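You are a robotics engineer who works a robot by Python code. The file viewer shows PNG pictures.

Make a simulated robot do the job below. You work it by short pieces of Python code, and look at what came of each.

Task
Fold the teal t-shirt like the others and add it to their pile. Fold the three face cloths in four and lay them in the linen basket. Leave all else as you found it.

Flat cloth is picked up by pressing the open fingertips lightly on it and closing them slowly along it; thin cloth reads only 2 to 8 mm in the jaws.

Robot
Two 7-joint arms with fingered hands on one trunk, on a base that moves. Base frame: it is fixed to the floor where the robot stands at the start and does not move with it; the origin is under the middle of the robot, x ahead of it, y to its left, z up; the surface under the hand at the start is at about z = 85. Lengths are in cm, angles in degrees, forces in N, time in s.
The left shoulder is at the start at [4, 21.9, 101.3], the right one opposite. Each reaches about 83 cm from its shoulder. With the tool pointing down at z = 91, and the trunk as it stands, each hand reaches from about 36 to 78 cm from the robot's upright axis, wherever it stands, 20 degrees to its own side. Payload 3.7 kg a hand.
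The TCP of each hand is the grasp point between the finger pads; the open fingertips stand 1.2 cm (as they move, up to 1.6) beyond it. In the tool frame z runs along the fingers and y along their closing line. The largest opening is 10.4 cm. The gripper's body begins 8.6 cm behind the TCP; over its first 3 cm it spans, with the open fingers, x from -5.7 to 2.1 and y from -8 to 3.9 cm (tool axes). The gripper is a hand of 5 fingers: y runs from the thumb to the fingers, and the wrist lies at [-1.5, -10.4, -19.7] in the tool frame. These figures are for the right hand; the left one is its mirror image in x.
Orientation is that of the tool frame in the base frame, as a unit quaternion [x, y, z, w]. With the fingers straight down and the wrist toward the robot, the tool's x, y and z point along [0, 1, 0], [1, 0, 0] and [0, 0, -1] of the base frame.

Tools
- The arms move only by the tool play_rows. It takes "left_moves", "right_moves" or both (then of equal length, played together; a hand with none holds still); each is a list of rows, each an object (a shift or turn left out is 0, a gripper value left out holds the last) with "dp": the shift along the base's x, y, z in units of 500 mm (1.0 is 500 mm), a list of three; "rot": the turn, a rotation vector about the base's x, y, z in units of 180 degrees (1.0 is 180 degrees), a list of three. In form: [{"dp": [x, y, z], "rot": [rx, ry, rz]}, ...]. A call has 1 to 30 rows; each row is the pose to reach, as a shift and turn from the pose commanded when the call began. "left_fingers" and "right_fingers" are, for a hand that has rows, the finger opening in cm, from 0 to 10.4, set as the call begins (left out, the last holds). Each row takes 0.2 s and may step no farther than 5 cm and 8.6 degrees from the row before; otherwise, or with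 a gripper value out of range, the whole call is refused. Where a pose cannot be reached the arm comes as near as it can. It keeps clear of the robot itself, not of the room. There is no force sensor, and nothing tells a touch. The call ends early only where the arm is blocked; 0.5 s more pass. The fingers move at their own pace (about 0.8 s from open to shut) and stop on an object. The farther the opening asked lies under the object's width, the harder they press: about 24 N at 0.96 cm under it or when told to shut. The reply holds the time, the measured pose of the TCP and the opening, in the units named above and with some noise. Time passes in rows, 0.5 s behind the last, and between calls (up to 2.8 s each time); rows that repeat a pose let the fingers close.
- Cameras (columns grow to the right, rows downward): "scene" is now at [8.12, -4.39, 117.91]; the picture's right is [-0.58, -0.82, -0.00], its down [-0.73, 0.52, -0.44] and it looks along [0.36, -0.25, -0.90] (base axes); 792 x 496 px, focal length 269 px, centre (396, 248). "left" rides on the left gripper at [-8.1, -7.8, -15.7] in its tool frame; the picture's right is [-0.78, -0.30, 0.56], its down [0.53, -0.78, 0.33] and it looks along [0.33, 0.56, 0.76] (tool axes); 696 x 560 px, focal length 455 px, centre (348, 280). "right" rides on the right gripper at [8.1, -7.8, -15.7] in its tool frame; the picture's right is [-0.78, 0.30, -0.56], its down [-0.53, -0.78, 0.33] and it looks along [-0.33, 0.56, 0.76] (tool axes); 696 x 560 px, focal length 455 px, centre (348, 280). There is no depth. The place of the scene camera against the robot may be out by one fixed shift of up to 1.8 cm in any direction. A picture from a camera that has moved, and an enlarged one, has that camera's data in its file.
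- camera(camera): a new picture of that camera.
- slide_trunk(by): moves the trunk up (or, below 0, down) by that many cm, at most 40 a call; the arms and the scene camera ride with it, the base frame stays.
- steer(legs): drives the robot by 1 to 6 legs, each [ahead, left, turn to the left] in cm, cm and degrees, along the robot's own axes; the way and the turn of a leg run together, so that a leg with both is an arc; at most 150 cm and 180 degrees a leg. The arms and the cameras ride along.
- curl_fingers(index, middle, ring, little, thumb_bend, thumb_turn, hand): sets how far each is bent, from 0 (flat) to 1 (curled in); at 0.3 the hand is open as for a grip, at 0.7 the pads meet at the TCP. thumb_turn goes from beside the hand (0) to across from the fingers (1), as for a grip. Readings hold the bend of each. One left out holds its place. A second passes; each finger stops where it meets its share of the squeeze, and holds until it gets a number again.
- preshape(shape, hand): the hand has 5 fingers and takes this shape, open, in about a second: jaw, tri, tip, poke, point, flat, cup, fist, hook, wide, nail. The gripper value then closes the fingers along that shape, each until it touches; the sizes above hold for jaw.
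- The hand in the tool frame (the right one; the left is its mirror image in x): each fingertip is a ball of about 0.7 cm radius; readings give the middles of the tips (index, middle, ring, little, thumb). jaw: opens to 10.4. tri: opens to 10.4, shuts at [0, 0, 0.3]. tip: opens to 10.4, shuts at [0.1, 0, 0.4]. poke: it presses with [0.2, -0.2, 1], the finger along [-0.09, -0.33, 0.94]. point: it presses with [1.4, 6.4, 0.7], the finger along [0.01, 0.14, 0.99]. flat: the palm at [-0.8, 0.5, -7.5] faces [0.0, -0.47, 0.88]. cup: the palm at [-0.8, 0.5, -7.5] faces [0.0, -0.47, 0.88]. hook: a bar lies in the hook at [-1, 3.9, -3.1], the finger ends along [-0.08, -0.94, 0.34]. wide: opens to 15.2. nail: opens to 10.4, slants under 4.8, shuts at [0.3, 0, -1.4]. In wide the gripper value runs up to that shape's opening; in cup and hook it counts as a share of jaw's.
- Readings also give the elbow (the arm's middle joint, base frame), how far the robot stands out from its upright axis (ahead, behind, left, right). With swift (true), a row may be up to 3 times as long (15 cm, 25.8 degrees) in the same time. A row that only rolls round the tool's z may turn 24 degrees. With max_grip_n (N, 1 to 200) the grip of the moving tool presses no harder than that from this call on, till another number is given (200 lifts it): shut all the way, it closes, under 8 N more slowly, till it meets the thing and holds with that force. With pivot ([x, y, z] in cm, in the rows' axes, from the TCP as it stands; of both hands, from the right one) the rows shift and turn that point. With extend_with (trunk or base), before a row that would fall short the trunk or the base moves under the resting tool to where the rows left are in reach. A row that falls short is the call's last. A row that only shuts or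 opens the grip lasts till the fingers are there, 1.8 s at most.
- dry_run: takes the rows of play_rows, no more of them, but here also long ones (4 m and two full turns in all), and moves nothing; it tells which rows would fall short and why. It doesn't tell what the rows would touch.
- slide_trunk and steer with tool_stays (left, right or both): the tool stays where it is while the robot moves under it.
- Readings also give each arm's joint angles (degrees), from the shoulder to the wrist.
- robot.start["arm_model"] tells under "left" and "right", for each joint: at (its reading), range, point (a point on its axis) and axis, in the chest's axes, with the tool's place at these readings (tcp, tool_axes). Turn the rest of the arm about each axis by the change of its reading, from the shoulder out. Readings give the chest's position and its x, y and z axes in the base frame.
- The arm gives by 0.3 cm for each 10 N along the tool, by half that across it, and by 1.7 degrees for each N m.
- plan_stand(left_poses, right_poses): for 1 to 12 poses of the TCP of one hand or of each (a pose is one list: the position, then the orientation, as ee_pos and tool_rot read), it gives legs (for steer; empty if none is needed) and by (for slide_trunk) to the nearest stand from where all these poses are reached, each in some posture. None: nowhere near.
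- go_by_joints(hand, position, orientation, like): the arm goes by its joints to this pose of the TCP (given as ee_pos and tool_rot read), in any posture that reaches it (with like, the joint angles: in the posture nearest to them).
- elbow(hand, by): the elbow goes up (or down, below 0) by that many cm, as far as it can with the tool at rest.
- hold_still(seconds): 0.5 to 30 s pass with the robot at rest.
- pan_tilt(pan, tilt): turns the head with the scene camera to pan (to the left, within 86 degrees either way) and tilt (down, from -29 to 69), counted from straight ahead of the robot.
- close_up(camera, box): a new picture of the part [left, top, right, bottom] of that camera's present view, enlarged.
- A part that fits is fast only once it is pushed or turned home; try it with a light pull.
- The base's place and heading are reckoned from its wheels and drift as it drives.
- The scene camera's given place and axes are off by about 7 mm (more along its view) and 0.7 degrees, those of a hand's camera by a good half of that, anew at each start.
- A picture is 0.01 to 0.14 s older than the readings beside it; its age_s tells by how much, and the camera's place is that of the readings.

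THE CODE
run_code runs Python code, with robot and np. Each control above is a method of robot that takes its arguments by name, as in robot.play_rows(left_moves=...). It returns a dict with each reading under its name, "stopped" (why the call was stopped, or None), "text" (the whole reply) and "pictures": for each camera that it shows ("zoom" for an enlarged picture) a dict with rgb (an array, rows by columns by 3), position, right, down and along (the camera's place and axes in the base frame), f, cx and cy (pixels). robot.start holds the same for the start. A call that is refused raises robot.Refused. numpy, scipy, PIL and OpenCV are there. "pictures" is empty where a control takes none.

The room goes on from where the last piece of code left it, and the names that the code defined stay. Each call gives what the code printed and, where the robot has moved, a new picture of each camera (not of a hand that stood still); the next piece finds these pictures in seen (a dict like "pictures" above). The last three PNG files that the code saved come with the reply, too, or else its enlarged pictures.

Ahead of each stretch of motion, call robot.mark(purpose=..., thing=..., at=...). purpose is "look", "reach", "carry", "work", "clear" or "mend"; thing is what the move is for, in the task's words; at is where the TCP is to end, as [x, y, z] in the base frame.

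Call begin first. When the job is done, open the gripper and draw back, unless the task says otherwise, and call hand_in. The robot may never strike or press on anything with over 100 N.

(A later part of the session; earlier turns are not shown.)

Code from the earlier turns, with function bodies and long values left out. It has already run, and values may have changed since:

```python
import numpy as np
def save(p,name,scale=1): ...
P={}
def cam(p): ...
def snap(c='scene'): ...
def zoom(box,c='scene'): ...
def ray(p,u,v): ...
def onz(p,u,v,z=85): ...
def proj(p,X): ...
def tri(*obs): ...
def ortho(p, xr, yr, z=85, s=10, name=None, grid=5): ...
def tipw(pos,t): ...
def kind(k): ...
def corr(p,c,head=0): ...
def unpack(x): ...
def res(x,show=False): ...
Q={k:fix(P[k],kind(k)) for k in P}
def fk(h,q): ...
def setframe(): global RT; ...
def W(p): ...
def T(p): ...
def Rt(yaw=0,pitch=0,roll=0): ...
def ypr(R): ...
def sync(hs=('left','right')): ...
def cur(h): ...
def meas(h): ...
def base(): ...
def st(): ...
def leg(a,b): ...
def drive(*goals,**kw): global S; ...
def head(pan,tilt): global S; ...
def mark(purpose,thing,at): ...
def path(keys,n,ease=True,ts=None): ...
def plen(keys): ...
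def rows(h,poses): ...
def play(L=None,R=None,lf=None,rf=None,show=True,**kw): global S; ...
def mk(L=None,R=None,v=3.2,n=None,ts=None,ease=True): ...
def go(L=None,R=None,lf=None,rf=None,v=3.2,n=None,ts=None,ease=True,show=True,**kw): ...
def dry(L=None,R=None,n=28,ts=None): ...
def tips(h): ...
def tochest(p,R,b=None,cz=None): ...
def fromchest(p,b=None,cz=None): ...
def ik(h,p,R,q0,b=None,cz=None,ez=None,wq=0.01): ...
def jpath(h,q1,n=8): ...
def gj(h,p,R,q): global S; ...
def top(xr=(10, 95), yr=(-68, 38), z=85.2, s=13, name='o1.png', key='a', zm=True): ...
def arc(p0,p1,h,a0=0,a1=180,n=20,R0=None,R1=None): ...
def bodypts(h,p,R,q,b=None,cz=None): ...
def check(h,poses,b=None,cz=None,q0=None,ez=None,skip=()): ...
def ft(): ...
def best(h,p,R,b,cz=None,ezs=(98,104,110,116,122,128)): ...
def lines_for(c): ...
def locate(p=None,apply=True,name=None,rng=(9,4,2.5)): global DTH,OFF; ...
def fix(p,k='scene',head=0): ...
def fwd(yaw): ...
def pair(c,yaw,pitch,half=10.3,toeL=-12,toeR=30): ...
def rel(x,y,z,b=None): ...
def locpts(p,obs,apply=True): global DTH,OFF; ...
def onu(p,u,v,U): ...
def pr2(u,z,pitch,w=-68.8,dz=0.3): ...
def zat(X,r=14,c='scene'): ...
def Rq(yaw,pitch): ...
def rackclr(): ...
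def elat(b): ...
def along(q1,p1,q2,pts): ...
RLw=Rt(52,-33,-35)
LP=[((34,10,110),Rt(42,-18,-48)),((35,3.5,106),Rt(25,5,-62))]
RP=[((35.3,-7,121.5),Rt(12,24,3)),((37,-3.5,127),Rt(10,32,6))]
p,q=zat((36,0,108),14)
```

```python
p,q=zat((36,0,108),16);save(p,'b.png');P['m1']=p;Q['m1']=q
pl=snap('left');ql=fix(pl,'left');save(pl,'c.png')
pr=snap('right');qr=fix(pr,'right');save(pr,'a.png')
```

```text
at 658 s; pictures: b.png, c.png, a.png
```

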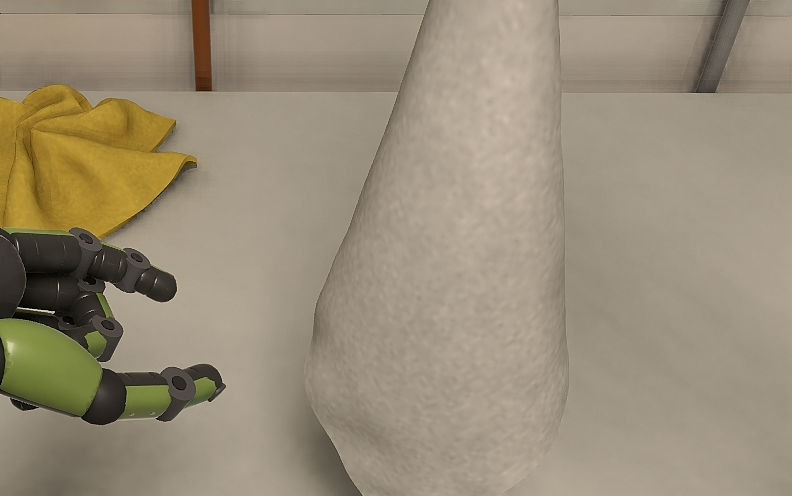

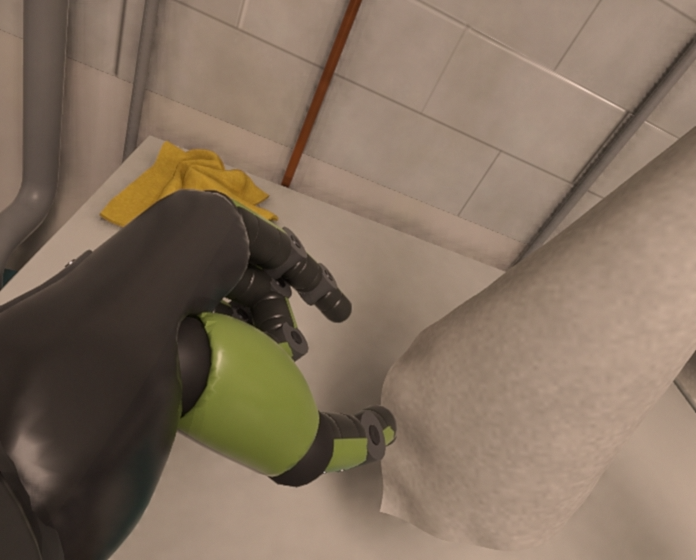

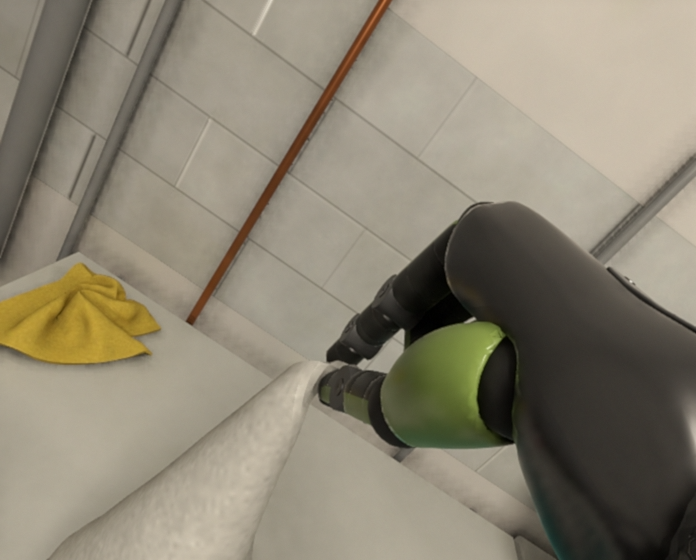

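```python
RP=[((36.5,-3.7,127),Rt(50,30,3)),((36,-4,126.5),Rt(95,28,0))]
LP=[((35,11.5,105),Rt(8,8,-62))]
check('right',RP);check('left',LP);dry(L=LP,R=RP,n=19)
mark('reach','white face cloth corner',(35,11.5,105))
go(L=LP,R=RP,lf=3.2,n=19);ft()
```

```text
right [ 36.5  -3.7 127. ] [50. 30.  3.] q [67, 29, -15, 103, 75, -86, 1] err 0.0 lim 29 el [16, -29, 113] (np.float64(22.1), 'elbow', 'table')
right [ 36.   -4.  126.5] [95. 28. -0.] q [78, 19, -14, 66, 100, -108, -43] err 0.0 lim 7 el [19, -24, 118] (np.float64(26.7), 'elbow', 'table')
left [ 35.   11.5 105. ] [  8.   8. -62.] q [68, 53, -86, 120, 7, -30, 136] err 0.0 lim 24 el [8, 54, 115] (np.float64(19.2), 'palm', 'table')
every row is in reach
left fingertips at the last pose, as now bent (base frame): [[35.2, 16.4, 105.2], [30.5, 20.2, 106.4], [30.0, 21.6, 105.3], [29.7, 22.7, 104.6], [29.7, 15.0, 104.5]]
right fingertips at the last pose, as now bent (base frame): [[35.4, 1.7, 126.5], [37.2, -1.8, 131.7], [38.9, -1.9, 132.2], [40.2, -2.0, 132.6], [35.9, 0.6, 125.9]]
t 666.5 stopped None base [-15.1   7.9   0.2] chest z 122.27
  left [ 34.79  11.51 105.02] cmd [ 35.   11.5 105. ] [  8.4   7.9 -62.2] gap 3.35 elbow [  8.  54. 115.] q [66.9, 53.7, -84.7, 121.3, 7.2, -30.3, 135.5]
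  right [ 36.11  -3.8  126.53] cmd [ 36.   -4.  126.5] [94.6 27.8  0.5] gap 0.0 elbow [ 18. -26. 119.] q [79.3, 23.0, -21.8, 66.6, 106.6, -102.8, -42.2]
   left 3.35 [[-0.07, 2.36, 0.41], [0.86, -0.39, -4.7], [-0.05, -2.43, 0.29]] [[37.18, 11.47, 105.22], [33.55, 15.93, 106.38], [32.47, 10.88, 104.6]]
   right 0.0 [[0.05, 0.55, 0.51], [-0.8, -0.15, -5.88], [-0.14, -0.6, 0.4]] [[36.0, -3.08, 126.34], [37.19, -6.59, 131.66], [36.27, -4.13, 125.9]]
at 667 s; pictures: scene, right, left
```

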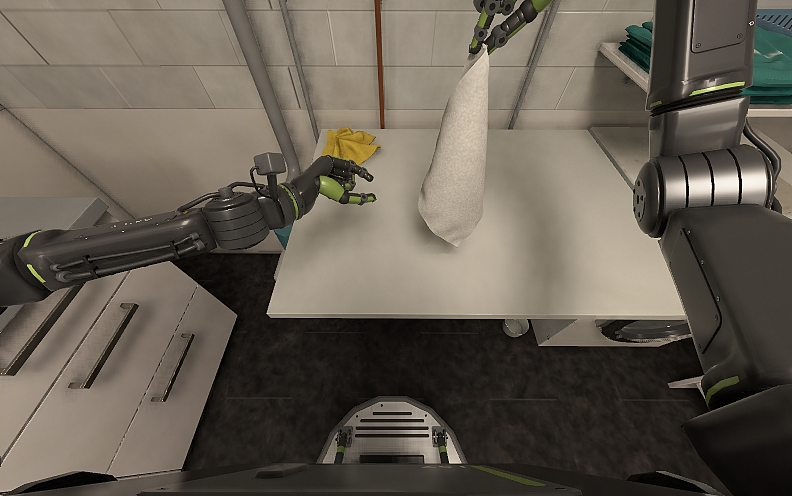

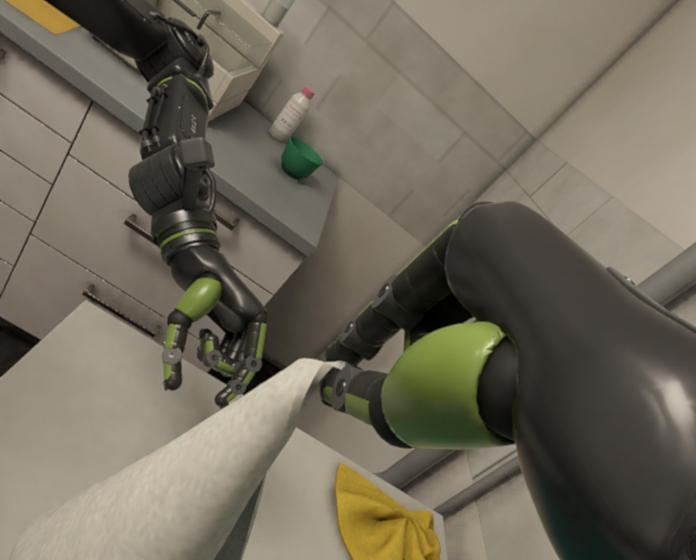

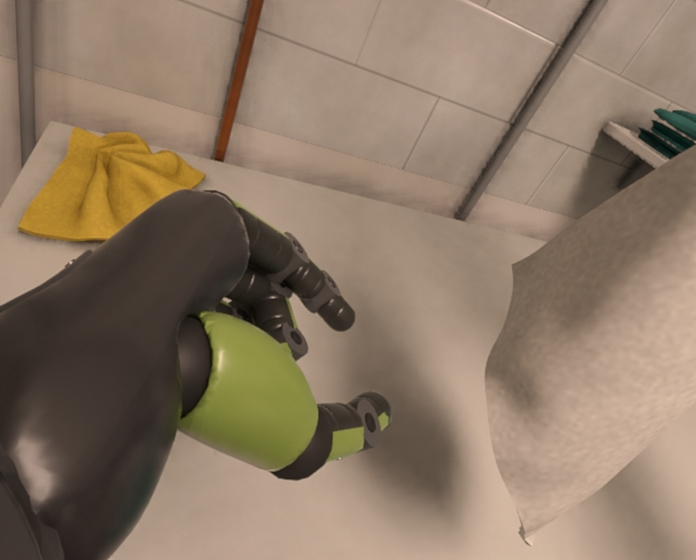

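```python
p,q=zat((36,2,104),10);save(p,'b.png');P['m1']=p;Q['m1']=q
pl=snap('left');ql=fix(pl,'left');save(pl,'c.png')
p=zoom([180,280,480,560],'right');save(p,'a.png')
```

```text
at 667 s; pictures: b.png, c.png, a.png
```

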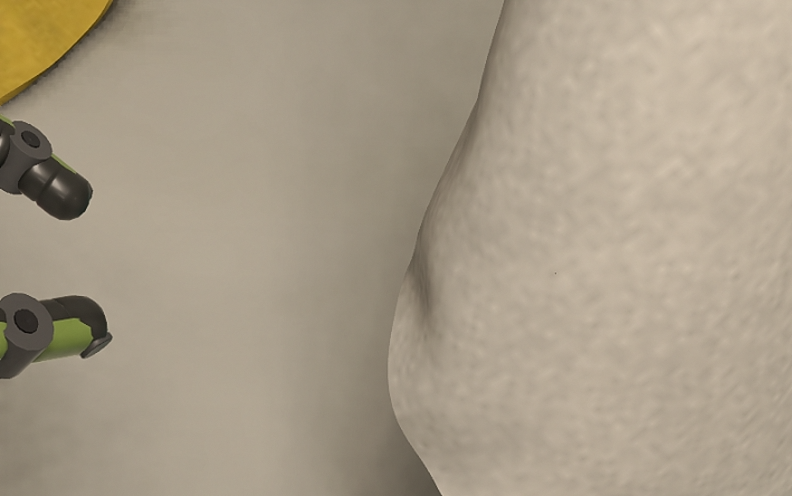

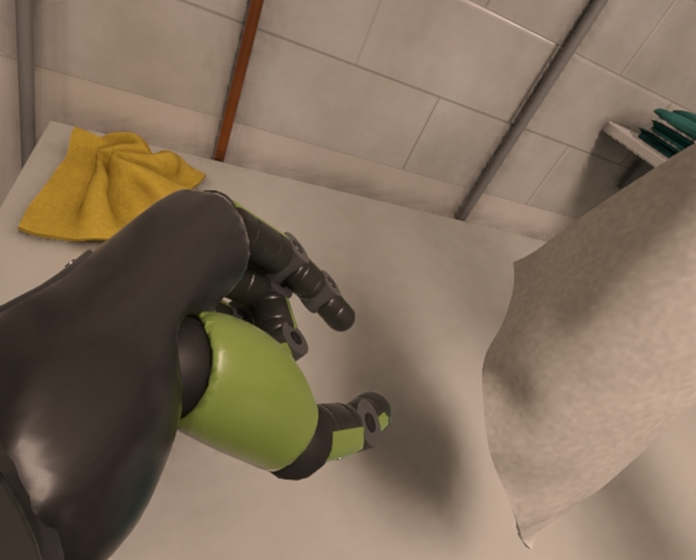

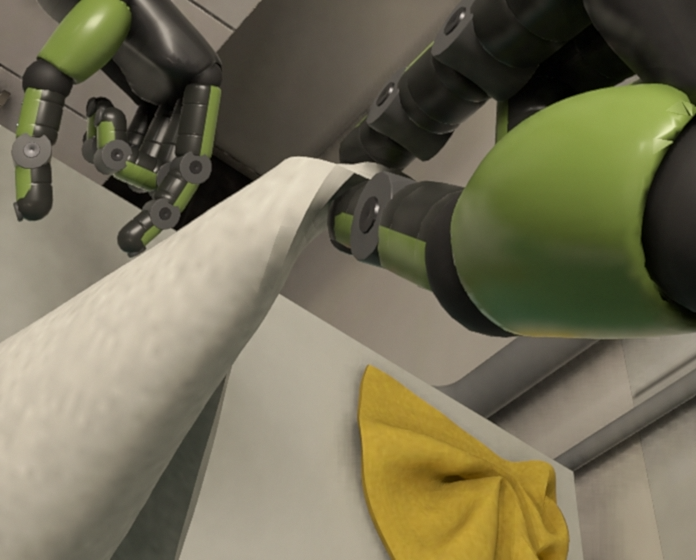

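```python
ap=meas('right')[0]+[0,0,-.4]
def onsph(q,u,v,Lr):
    o,d=ray(q,u,v);b=d@(o-ap);c=(o-ap)@(o-ap)-Lr**2;D=b*b-c
    return [np.round(o+d*x,1).tolist() for x in -b+np.array([-1,1])*np.sqrt(max(D,0))]
for Lr in(23.8,24.4): print('c1',onsph(ql,514,263,Lr))
for (u,v),s in[((513,290),2),((500,330),5),((484,370),8),((487,430),12),((500,480),17),((525,540),24)]: print((u,v),onsph(ql,u,v,np.hypot(24.2,s)-.2))
print('edge',onsph(ql,560,238,21.2),onsph(ql,620,197,17.5))
q=Q['m1'];qs=fix(snap());qr=fix(snap('right'),'right')
for X in onsph(ql,514,263,24.2): print(np.round(proj(q,X)),np.round(proj(qr,X)))
z=zoom([460,180,660,380],'left');save(z,'c.png')
z=zoom([380,20,540,260]);save(z,'b.png')
```

```text
c1 [[27.4, 15.9, 116.0], [46.1, -5.4, 104.6]]
c1 [[26.8, 16.5, 116.3], [46.7, -6.0, 104.2]]
(513, 290) [[27.0, 16.0, 115.8], [44.2, -4.9, 103.5]]
(500, 330) [[26.7, 16.1, 115.4], [41.1, -2.7, 102.2]]
(484, 370) [[26.0, 16.8, 115.5], [38.3, -0.4, 101.2]]
(487, 430) [[24.5, 18.5, 116.7], [35.0, 0.1, 99.6]]
(500, 480) [[22.9, 21.7, 119.7], [33.2, -1.8, 97.0]]
(525, 540) [[21.7, 26.8, 124.8], [31.0, -5.9, 92.7]]
edge [[29.2, 13.2, 115.6], [45.9, -7.3, 107.6]] [[31.5, 9.7, 116.0], [45.2, -8.7, 112.0]]
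[-258.   88.] [204. 227.]
[632.  18.] [257. 676.]
at 667 s; pictures: c.png, b.png
```

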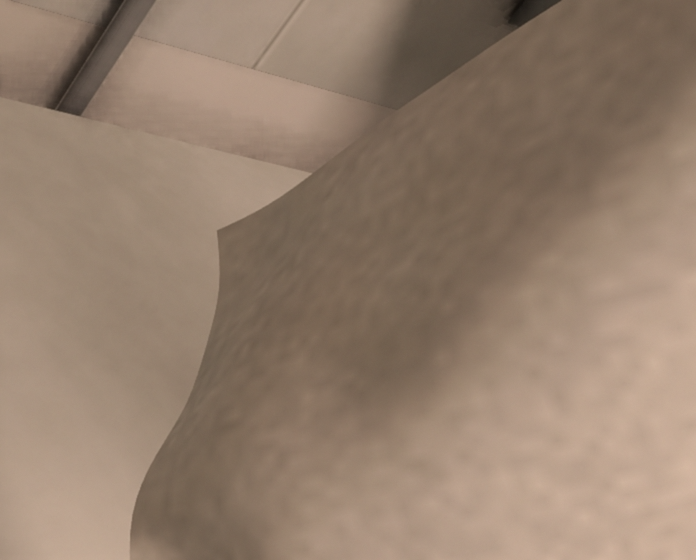

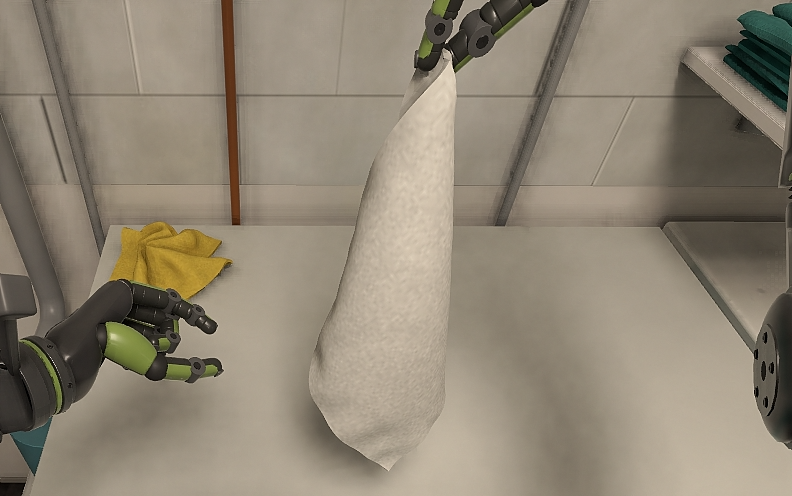

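```python
R1=[((35.5,6,125),Rt(95,26,0)),((35.5,15,121),Rt(95,24,0))]
R2=[((35.5,11,114),Rt(88,20,0)),((35.5,3,104),Rt(62,10,0)),((35.5,-6,96),Rt(30,0,0)),((35.5,-14,91.5),Rt(0,-10,0))]
L1=[((33,24,106),Rt(-5,10,-35)),((32,35,104),Rt(-20,12,-10))]
check('right',R1+R2);check('left',L1);dry(L=L1,R=R1,n=14);dry(R=R1+R2,n=30)
```

```text
right [ 35.5   6.  125. ] [95. 26.  0.] q [78, 14, -27, 71, 101, -95, -38] err 0.0 lim 20 el [20, -21, 118] (np.float64(26.6), 'elbow', 'table')
right [ 35.5  15.  121. ] [95. 24.  0.] q [76, 6, -34, 70, 94, -87, -38] err 0.0 lim 28 el [20, -16, 116] (np.float64(25.4), 'elbow', 'table')
right [ 35.5  11.  114. ] [88. 20. -0.] q [66, 14, -35, 82, 88, -84, -34] err 0.0 lim 31 el [18, -20, 111] (np.float64(20.3), 'elbow', 'table')
right [ 35.5   3.  104. ] [62. 10.  0.] q [51, 26, -36, 102, 67, -79, -12] err 0.0 lim 36 el [13, -27, 106] (np.float64(15.4), 'elbow', 'table')
right [35.5 -6.  96. ] [30. -0.  0.] q [40, 33, -35, 109, 45, -83, 14] err 0.0 lim 32 el [8, -30, 103] (np.float64(14.5), 'elbow', 'table')
right [ 35.5 -14.   91.5] [  0. -10.   0.] q [36, 35, -32, 104, 34, -92, 34] err 0.0 lim 23 el [6, -31, 102] (np.float64(14.1), 'palm', 'table')
left [ 33  24 106] [ -5.  10. -35.] q [85, 70, -91, 121, 65, -32, 68] err 0.0 lim 23 el [1, 59, 121] (np.float64(25.0), 'palm', 'table')
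left [ 32  35 104] [-20.  12. -10.] q [88, 80, -91, 118, 79, -38, 25] err 0.0 lim 26 el [-4, 61, 122] (np.float64(25.4), 'thumbbase', 'table')
every row is in reach
left fingertips at the last pose, as now bent (base frame): [[28.4, 38.2, 104.1], [25.2, 40.8, 108.4], [25.2, 42.6, 108.7], [25.3, 43.8, 109.2], [24.0, 39.3, 103.2]]
right fingertips at the last pose, as now bent (base frame): [[32.4, 20.4, 120.9], [34.0, 17.3, 126.4], [35.8, 17.2, 126.9], [37.0, 17.2, 127.3], [32.9, 19.3, 120.5]]
every row is in reach
right fingertips at the last pose, as now bent (base frame): [[37.1, -8.9, 91.0], [37.5, -9.8, 97.4], [37.7, -11.5, 98.1], [37.8, -12.6, 98.6], [36.0, -9.4, 91.3]]
at 667 s; pictures: scene
```

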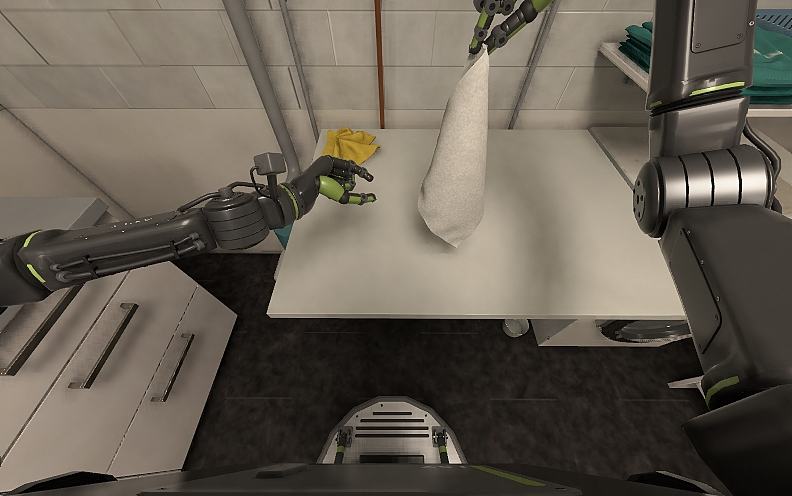

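```python
mark('mend','white face cloth',(35.5,-14,91.5))
go(L=L1,R=R1,n=12,show=False)
go(R=R2,n=22);ft()
q=top((22,62),(-22,28),z=85.6,s=18)
```

```text
t 675.1 stopped None base [-15.1   7.9   0.2] chest z 122.11
  left [ 31.79  34.98 103.96] cmd [ 32.  35. 104.] [-20.1  12.2 -10.3] gap 3.36 elbow [ -4.  60. 124.] q [115.9, 80.1, -121.5, 118.9, 81.7, -33.1, 24.9]
  right [ 35.63 -13.84  91.73] cmd [ 35.5 -14.   91.5] [ -0.3 -10.2  -0.1] gap 0.0 elbow [  7. -34. 105.] q [43.8, 41.2, -44.0, 104.4, 40.8, -87.8, 42.7]
   left 3.36 [[-0.07, 2.36, 0.41], [0.86, -0.39, -4.7], [-0.05, -2.43, 0.29]] [[33.99, 34.02, 104.08], [31.13, 37.01, 108.25], [29.58, 35.68, 103.18]]
   right 0.0 [[0.04, 0.68, 0.54], [-0.8, -0.15, -5.88], [-0.07, -0.59, 0.36]] [[36.2, -13.8, 91.08], [36.51, -14.64, 97.55], [34.98, -13.91, 91.48]]
at 675 s; pictures: scene, right, left, o1.png
```

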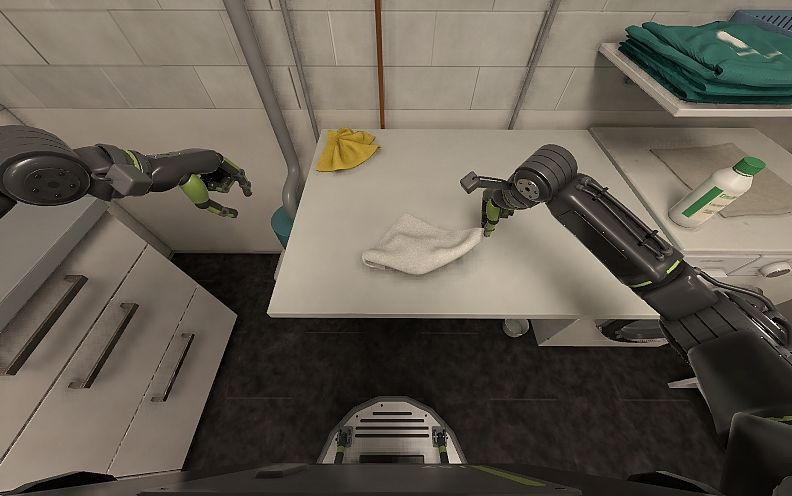

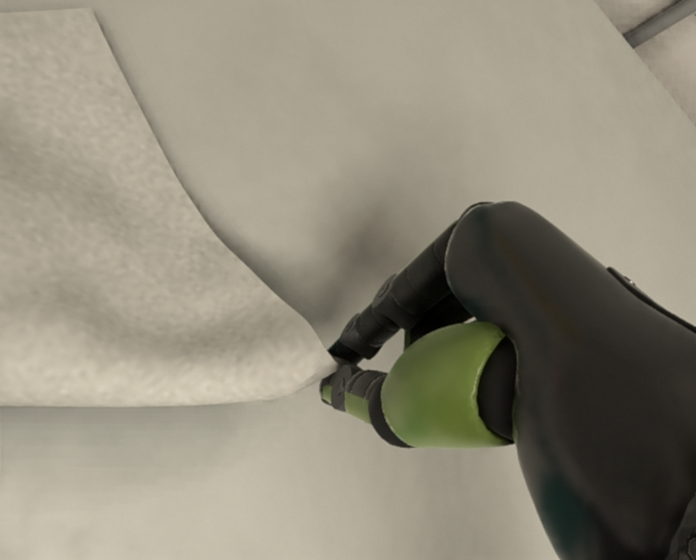

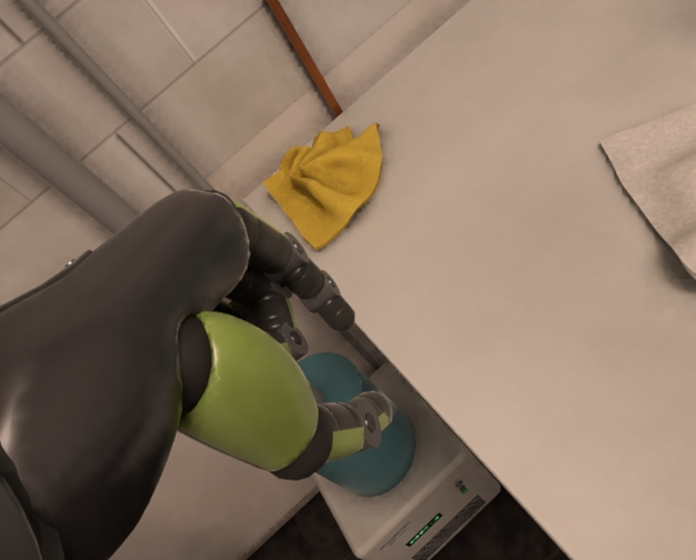

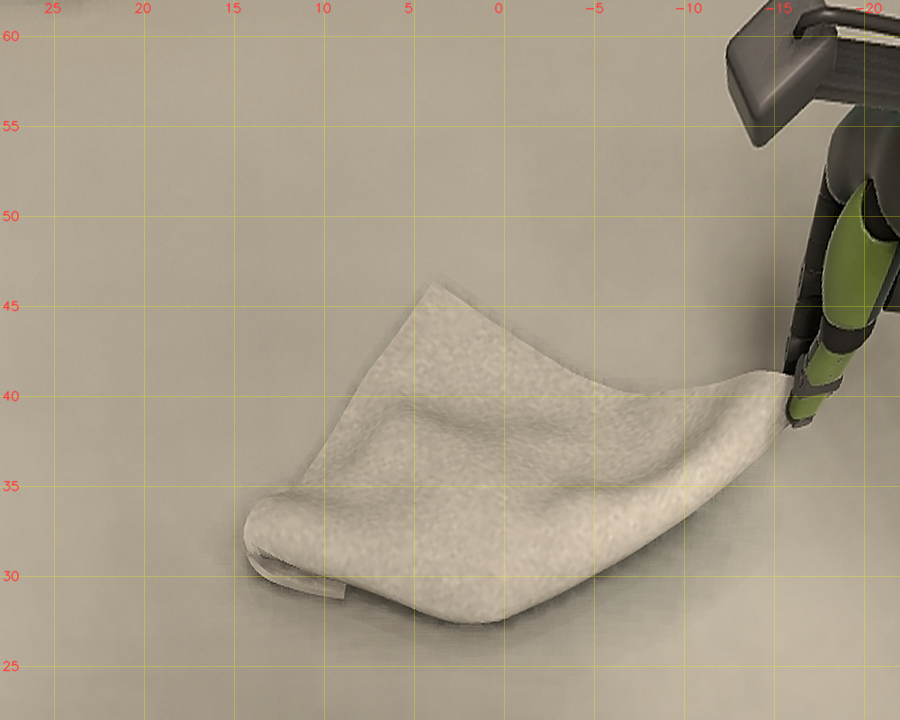

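```python
RL=Rt(-35,-1.5,0);M=np.array([44.3,3.4,90.0])
LP=[((39,20,100),Rt(-28,6,-5)),((43.5,6,93.5),Rt(-34,0,0)),(M,RL)]
RP=[((35.5,-14,91.5),Rt(10,-10,10))]
check('left',LP+[((44.3,3.4,86.2),RL)]);dry(L=LP,R=RP,n=14)
mark('reach','white face cloth corner',(44.3,3.4,86.2))
go(L=LP,R=RP,n=14);ft()
pl=snap('left');ql=fix(pl,'left')
ortho(ql,(36,54),(-6,14),z=85.4,s=36,name='o1.png',grid=2)
top((36,54),(-6,14),z=85.4,s=36,name='o2.png')
```

```text
left [ 39  20 100] [-28.   6.  -5.] q [104, 44, -115, 104, 69, -35, 47] err 0.0 lim 32 el [12, 51, 127] (np.float64(21.6), 'thumbbase', 'table')
left [43.5  6.  93.5] [-34.  -0.   0.] q [94, 14, -114, 76, 74, -37, 41] err 0.0 lim 33 el [20, 36, 123] (np.float64(15.8), 'thumbbase', 'table')
left [44.3  3.4 90. ] [-35.   -1.5   0. ] q [89, 7, -113, 66, 77, -37, 36] err 0.0 lim 30 el [21, 32, 121] (np.float64(12.4), 'thumbbase', 'table')
left [44.3  3.4 86.2] [-35.   -1.5   0. ] q [84, 6, -115, 62, 75, -33, 36] err 0.0 lim 29 el [20, 31, 118] (np.float64(8.6), 'thumbbase', 'table')
every row is in reach
left fingertips at the last pose, as now bent (base frame): [[44.7, 8.1, 89.6], [42.8, 10.2, 94.8], [43.3, 11.7, 95.5], [43.8, 12.8, 96.2], [40.6, 10.3, 89.8]]
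right fingertips at the last pose, as now bent (base frame): [[37.1, -8.7, 91.0], [37.9, -10.6, 97.2], [38.3, -12.3, 97.6], [38.7, -13.5, 97.9], [36.0, -9.3, 91.3]]
t 679.1 stopped None base [-15.1   7.9   0.2] chest z 122.13
  left [43.94  3.34 89.99] cmd [44.3  3.4 90. ] [-35.1  -1.5  -0.2] gap 3.36 elbow [ 21.  32. 122.] q [91.3, 7.6, -117.6, 68.6, 78.4, -33.9, 38.7]
  right [ 35.59 -13.96  91.55] cmd [ 35.5 -14.   91.5] [  9.8 -10.1   9.9] gap 0.0 elbow [  6. -36. 105.] q [40.5, 44.5, -38.8, 101.4, 53.7, -78.0, 31.1]
   left 3.36 [[-0.07, 2.36, 0.41], [0.86, -0.39, -4.7], [-0.05, -2.43, 0.29]] [[45.83, 1.93, 89.52], [44.23, 4.21, 94.7], [41.92, 4.7, 89.76]]
   right 0.0 [[0.04, 0.68, 0.54], [-0.8, -0.15, -5.88], [-0.07, -0.59, 0.36]] [[36.14, -13.73, 90.91], [36.73, -15.58, 97.14], [34.96, -14.07, 91.29]]
at 679 s; pictures: scene, right, left, o1.png, o2.png
```

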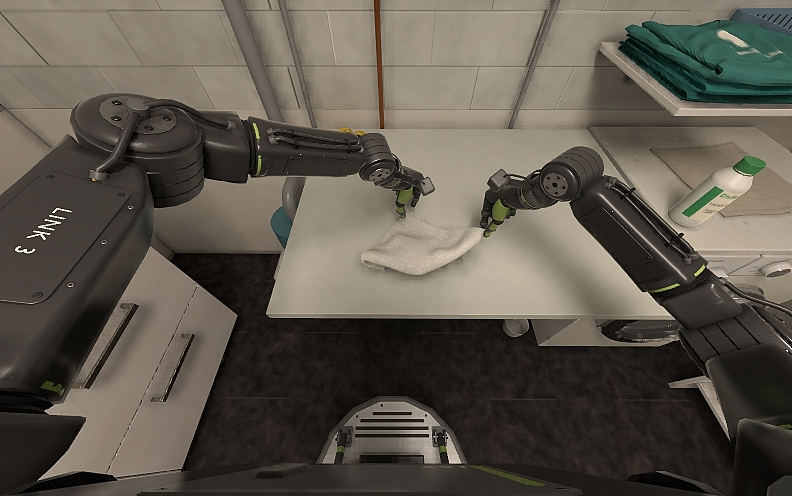

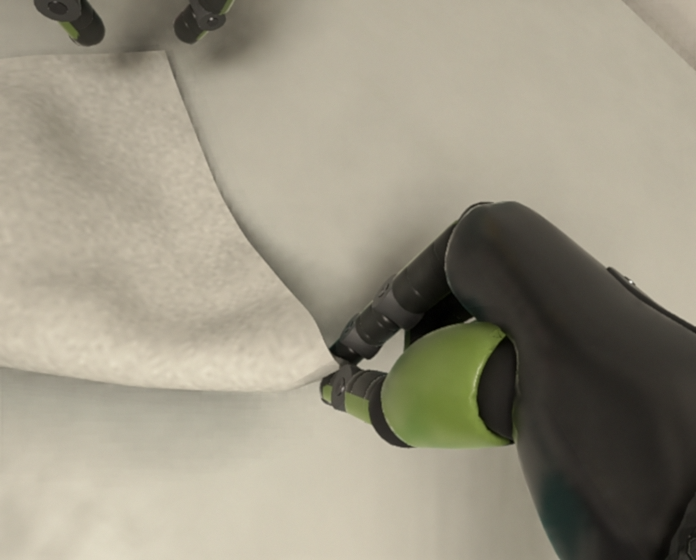

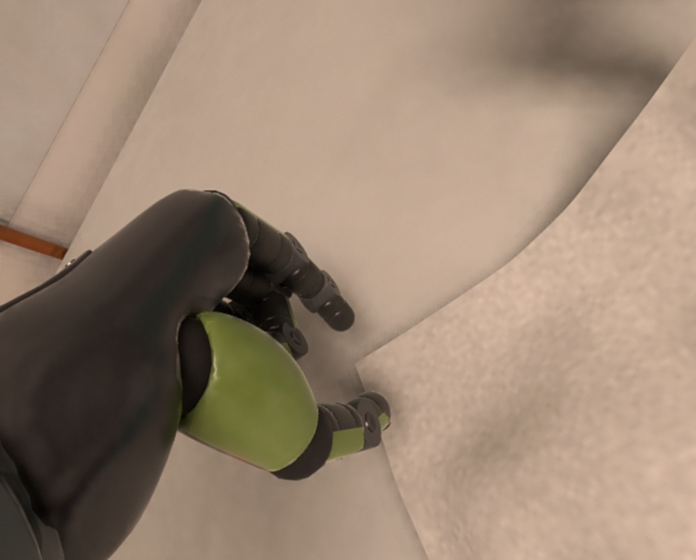

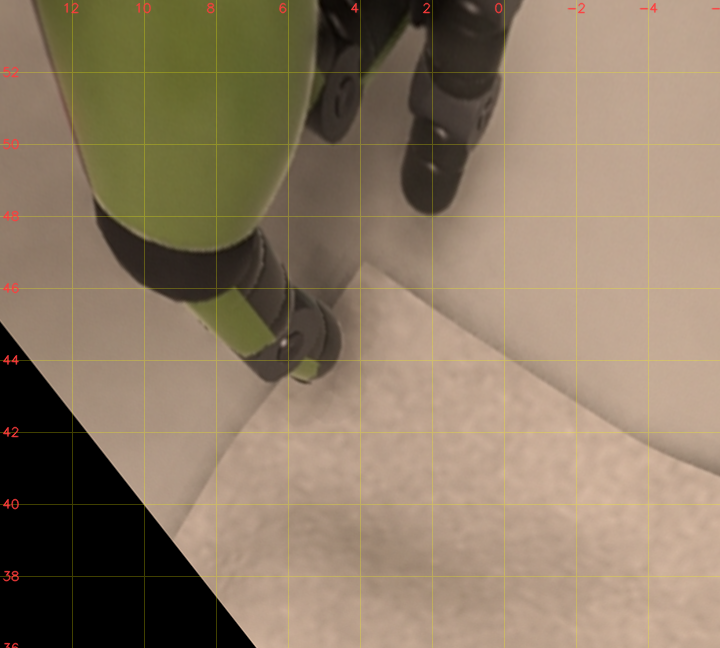

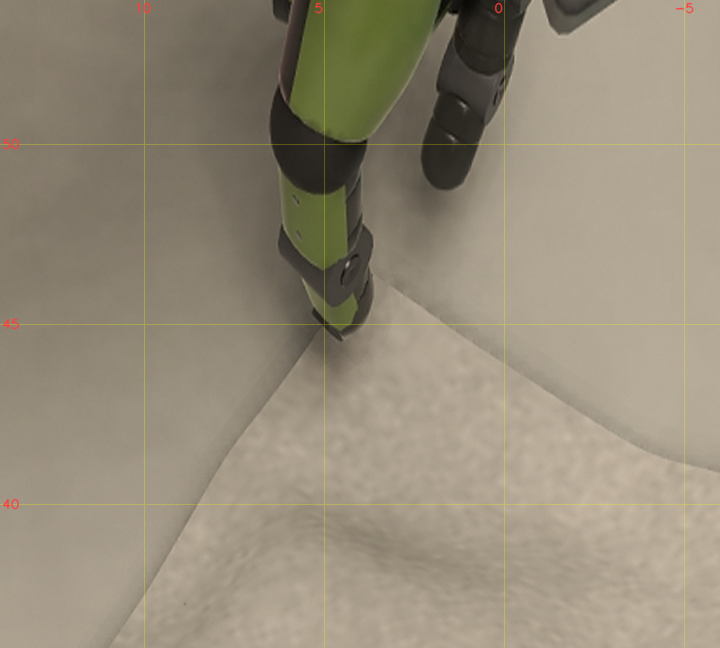

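```python
M=np.array([45.05,3.5,86.27])
go(L=[(M+[0,0,1.5],Rt(-35,-0.5,0)),(M,Rt(-35,-0.5,0))],n=5,show=False);ft()
go(L=[(M,Rt(-35,-6,0))],lf=0,n=6,ease=False,max_grip_n=7.9,show=False);ft()
go(L=[(M+[0,0,.3],Rt(-35,-6,0))],lf=0,n=2,ease=False,max_grip_n=11);ft()
z=zoom([260,270,500,470],'left');save(z,'c.png')
z=zoom([40,0,280,190],'right');save(z,'b.png')
```

```text
left 3.38 [[-0.07, 2.36, 0.41], [0.86, -0.39, -4.7], [-0.05, -2.43, 0.29]] [[46.78, 2.1, 86.01], [45.12, 4.42, 91.15], [42.88, 4.87, 86.19]]
   right 0.0 [[0.04, 0.68, 0.54], [-0.8, -0.15, -5.88], [-0.07, -0.59, 0.36]] [[36.1, -13.72, 90.94], [36.69, -15.58, 97.17], [34.92, -14.07, 91.32]]
   left 0.0 [[-0.2, 0.47, 0.36], [0.86, -0.39, -4.7], [-0.08, -1.12, 0.38]] [[45.23, 3.12, 85.91], [45.58, 4.18, 91.03], [44.0, 4.13, 86.06]]
   right 0.0 [[0.04, 0.68, 0.54], [-0.8, -0.15, -5.88], [-0.07, -0.59, 0.36]] [[36.12, -13.71, 90.93], [36.71, -15.57, 97.16], [34.94, -14.06, 91.31]]
t 683.2 stopped None base [-15.1   7.9   0.2] chest z 122.13
  left [44.94  3.53 86.46] cmd [45.05  3.5  86.57] [-35.2  -6.1  -0.3] gap 0.0 elbow [ 20.  30. 119.] q [85.2, 3.5, -114.6, 56.4, 86.5, -37.3, 25.2]
  right [ 35.59 -13.95  91.57] cmd [ 35.5 -14.   91.5] [  9.8 -10.1   9.9] gap 0.0 elbow [  6. -36. 105.] q [40.5, 44.5, -38.8, 101.4, 53.7, -78.0, 31.2]
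   left 0.0 [[-0.12, 0.14, 0.31], [0.91, -0.38, -5.52], [0.34, -0.53, 0.41]] [[44.96, 3.37, 86.14], [45.65, 4.18, 91.98], [44.67, 4.14, 86.11]]
   right 0.0 [[0.04, 0.68, 0.54], [-0.8, -0.15, -5.88], [-0.07, -0.59, 0.36]] [[36.14, -13.72, 90.93], [36.73, -15.57, 97.16], [34.96, -14.06, 91.31]]
at 683 s; pictures: scene, left, c.png, b.png
```

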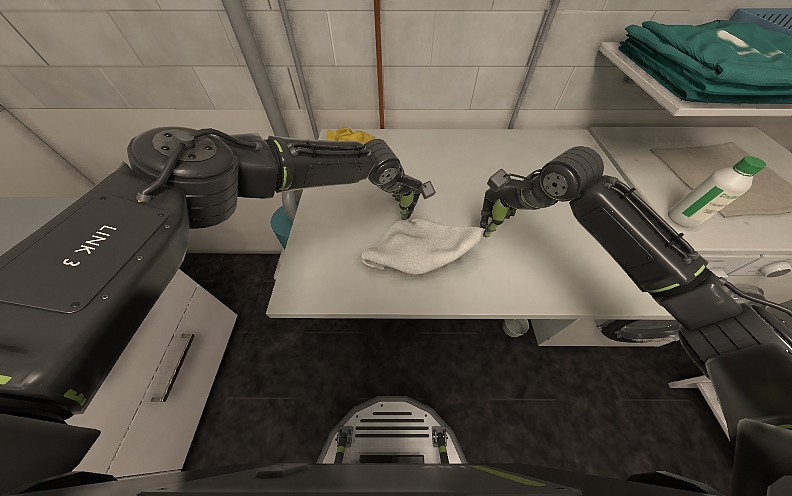

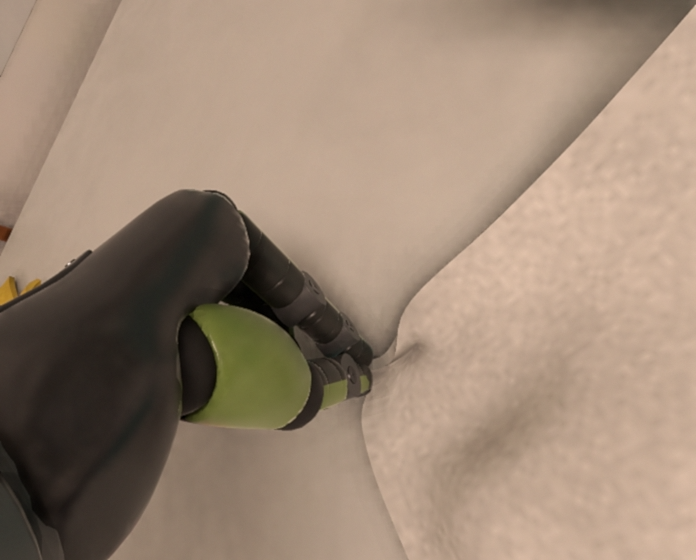

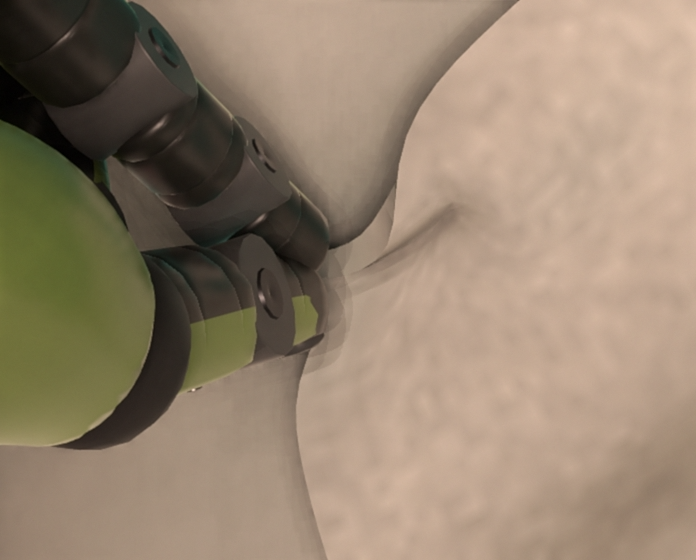

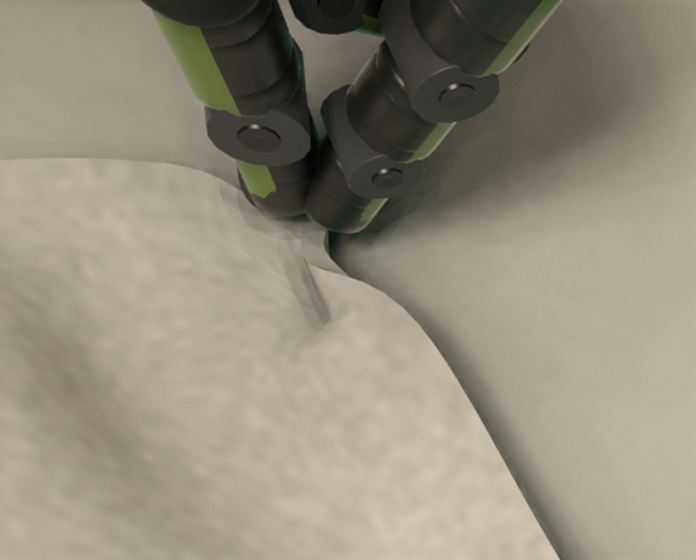

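```python
go(L=[(M+[0,0,2.6],Rt(-35,-3,0))],n=3,max_grip_n=9);ft()
z=zoom([260,270,500,470],'left');save(z,'c.png')
z=zoom([40,0,280,190],'right');save(z,'b.png')
```

```text
t 684.3 stopped None base [-15.1   7.9   0.2] chest z 122.1
  left [44.93  3.53 88.94] cmd [45.05  3.5  88.87] [-35.2  -3.1  -0. ] gap 0.0 elbow [ 21.  31. 121.] q [89.4, 5.7, -116.7, 62.9, 83.4, -35.0, 31.8]
  right [ 35.59 -13.97  91.57] cmd [ 35.5 -14.   91.5] [  9.8 -10.1   9.9] gap 0.0 elbow [  6. -36. 105.] q [40.6, 44.5, -38.7, 101.4, 53.7, -78.1, 31.2]
   left 0.0 [[-0.39, 0.1, 0.28], [0.93, -0.38, -5.88], [0.34, -0.53, 0.41]] [[44.77, 3.16, 88.66], [45.42, 4.32, 94.83], [44.68, 4.12, 88.56]]
   right 0.0 [[0.04, 0.68, 0.54], [-0.8, -0.15, -5.88], [-0.07, -0.59, 0.36]] [[36.14, -13.74, 90.93], [36.73, -15.59, 97.16], [34.96, -14.08, 91.31]]
at 685 s; pictures: scene, left, c.png, b.png
```

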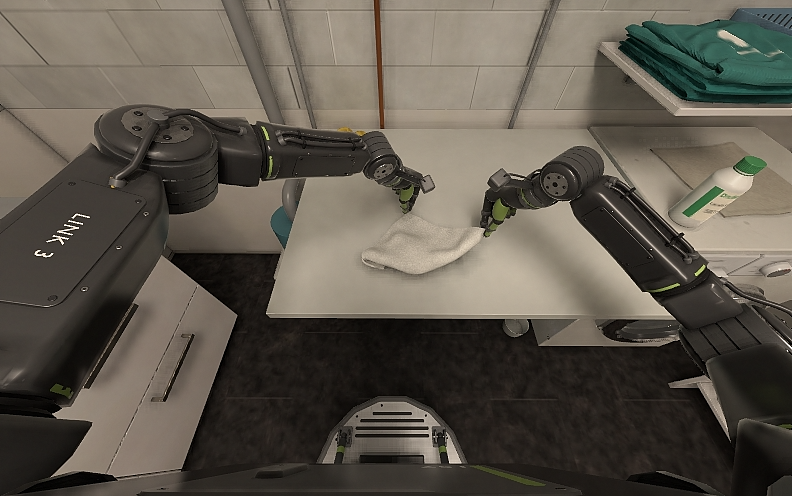

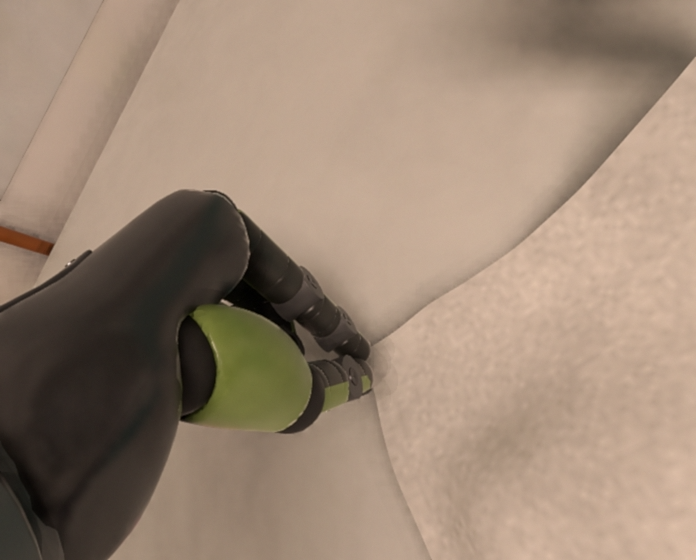

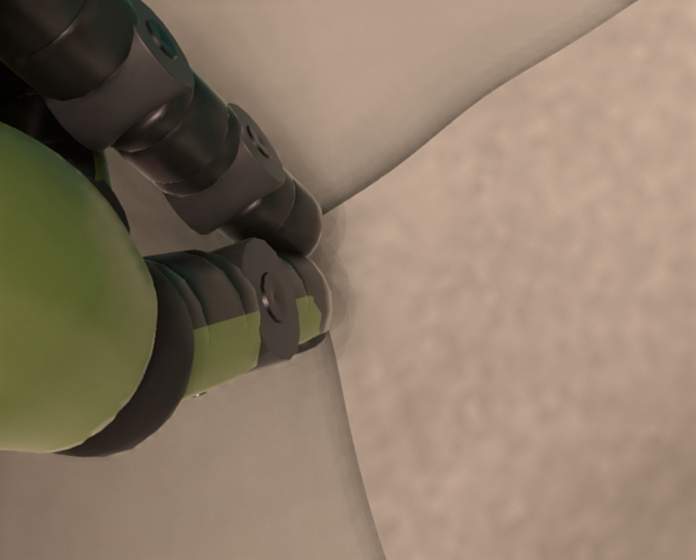

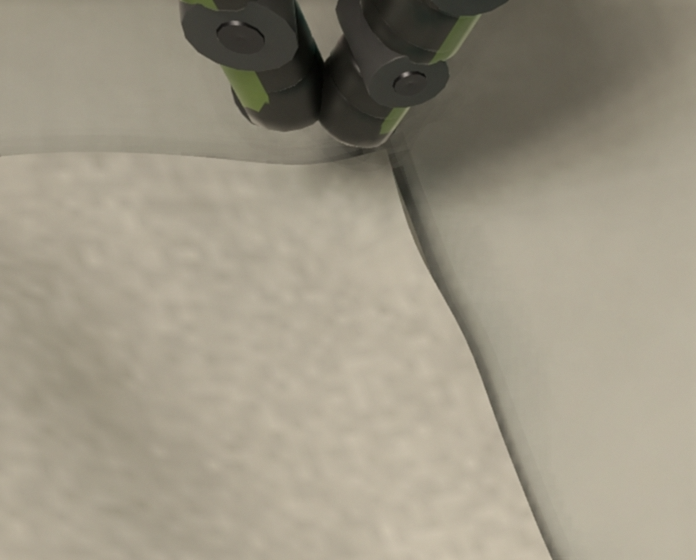

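```python
mark('mend','white face cloth corner',(44,3,86.3))
go(L=[(M+[-0.8,0,2.8],Rt(-35,0.7,0))],lf=3.9,n=3);ft()
pl=snap('left');ql=fix(pl,'left')
ortho(ql,(36,52),(-6,12),z=85.4,s=40,name='o1.png',grid=2)
pr=snap('right');qr=fix(pr,'right');ortho(qr,(36,52),(-6,12),z=85.4,s=40,name='o2.png',grid=2)
```

```text
t 685.8 stopped None base [-15.1   7.9   0.2] chest z 122.06
  left [44.16  3.49 89.18] cmd [44.25  3.5  89.07] [-35.1   0.8  -0.2] gap 3.61 elbow [ 20.  33. 121.] q [88.7, 9.3, -115.0, 69.9, 71.3, -33.2, 42.0]
  right [ 35.61 -13.81  91.62] cmd [ 35.5 -14.   91.5] [  9.8 -10.1   9.9] gap 0.0 elbow [  6. -36. 105.] q [40.6, 44.5, -38.7, 101.4, 53.7, -78.1, 31.1]
   left 3.61 [[-0.04, 2.73, 0.37], [0.92, -0.37, -4.7], [0.01, -2.64, 0.31]] [[46.37, 1.89, 88.85], [44.34, 4.51, 93.87], [42.01, 5.01, 88.83]]
   right 0.0 [[0.04, 0.68, 0.54], [-0.8, -0.15, -5.88], [-0.07, -0.59, 0.36]] [[36.16, -13.58, 90.98], [36.75, -15.44, 97.21], [34.98, -13.92, 91.36]]
at 686 s; pictures: scene, left, o1.png, o2.png
```

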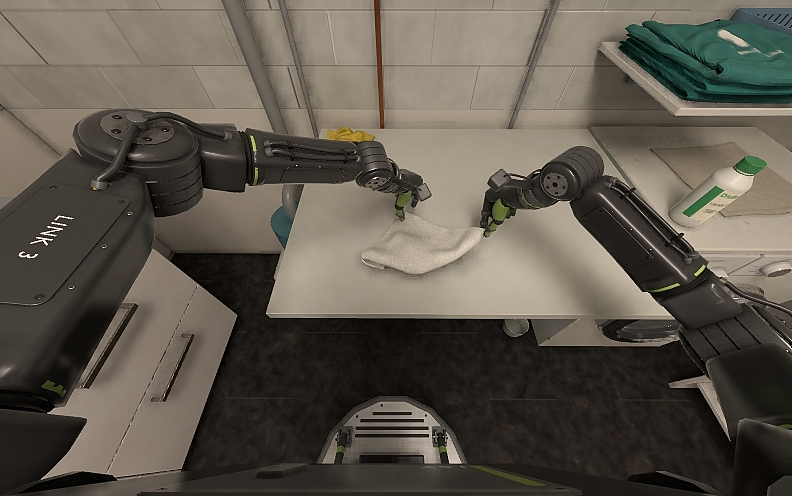

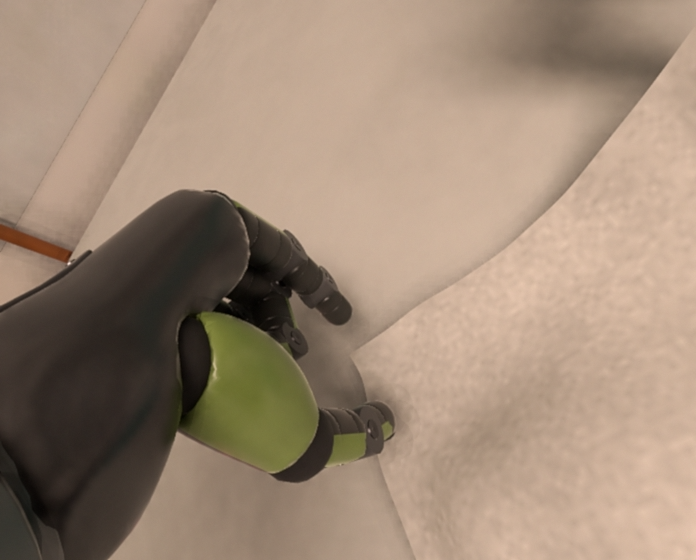

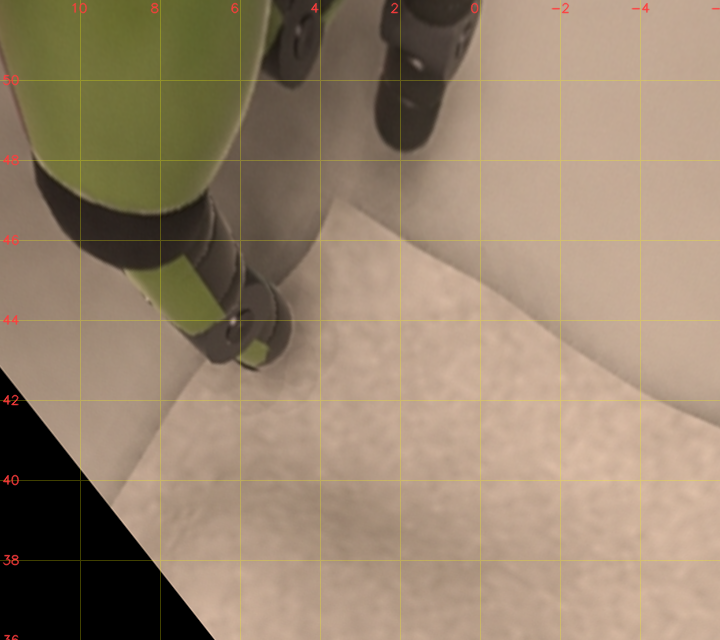

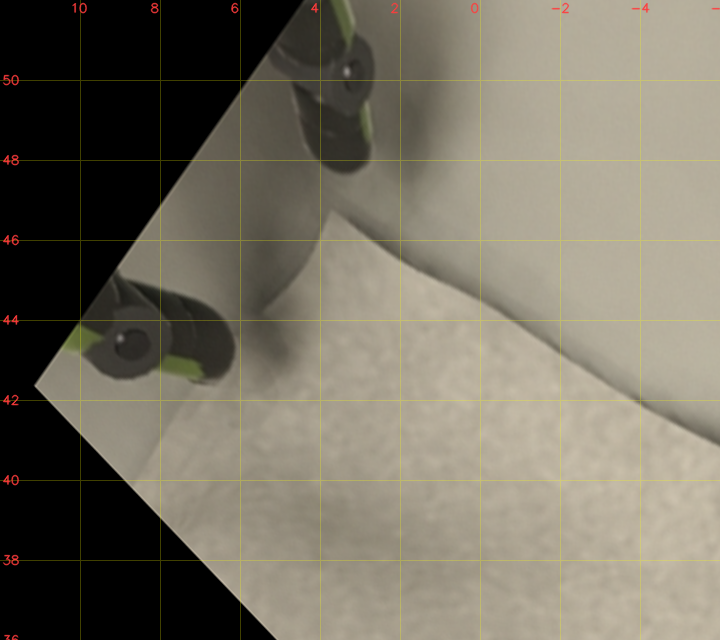

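```python
M=np.array([43.35,3.6,86.28]);RL=Rt(-35,0.7,0)
go(L=[(M,RL)],n=4,show=False);ft()
go(L=[(M,RL)],lf=0,n=6,ease=False,max_grip_n=7.9,show=False);ft()
z=zoom([40,0,280,190],'right');save(z,'a.png')
go(L=[(M+[0,0,.3],RL)],lf=0,n=2,ease=False,max_grip_n=10.5);ft()
z=zoom([260,270,500,470],'left');save(z,'c.png')
z=zoom([40,0,280,190],'right');save(z,'b.png')
```

```text
left 3.7 [[-0.04, 2.73, 0.37], [0.92, -0.37, -4.7], [0.01, -2.64, 0.31]] [[45.46, 1.95, 86.12], [43.43, 4.57, 91.14], [41.1, 5.08, 86.1]]
   right 0.0 [[0.04, 0.68, 0.54], [-0.8, -0.15, -5.88], [-0.07, -0.59, 0.36]] [[36.22, -13.7, 90.96], [36.81, -15.56, 97.19], [35.04, -14.04, 91.34]]
   left 0.02 [[-0.11, 0.45, 0.36], [0.94, -0.46, -4.81], [0.04, -1.35, 0.43]] [[43.53, 3.2, 86.11], [43.34, 4.64, 91.26], [42.14, 4.35, 86.01]]
   right 0.0 [[0.04, 0.68, 0.54], [-0.8, -0.15, -5.88], [-0.07, -0.59, 0.36]] [[36.24, -13.7, 90.94], [36.83, -15.56, 97.17], [35.06, -14.05, 91.32]]
t 689.6 stopped None base [-15.1   7.9   0.2] chest z 122.07
  left [43.34  3.56 86.64] cmd [43.35  3.6  86.58] [-35.2   0.8  -0.2] gap 0.02 elbow [ 20.  33. 119.] q [86.0, 9.5, -115.5, 70.3, 66.3, -32.1, 45.5]
  right [ 35.7  -13.95  91.58] cmd [ 35.5 -14.   91.5] [  9.8 -10.1   9.9] gap 0.0 elbow [  6. -36. 105.] q [40.6, 44.5, -38.7, 101.4, 53.8, -78.1, 31.1]
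   left 0.02 [[-0.11, 0.45, 0.36], [0.88, -0.39, -5.78], [-0.04, -1.26, 0.4]] [[43.65, 3.21, 86.29], [43.47, 4.57, 92.41], [42.29, 4.25, 86.22]]
   right 0.0 [[0.04, 0.68, 0.54], [-0.8, -0.15, -5.88], [-0.07, -0.59, 0.36]] [[36.25, -13.72, 90.94], [36.84, -15.58, 97.17], [35.07, -14.07, 91.32]]
at 690 s; pictures: scene, left, a.png, c.png, b.png
```

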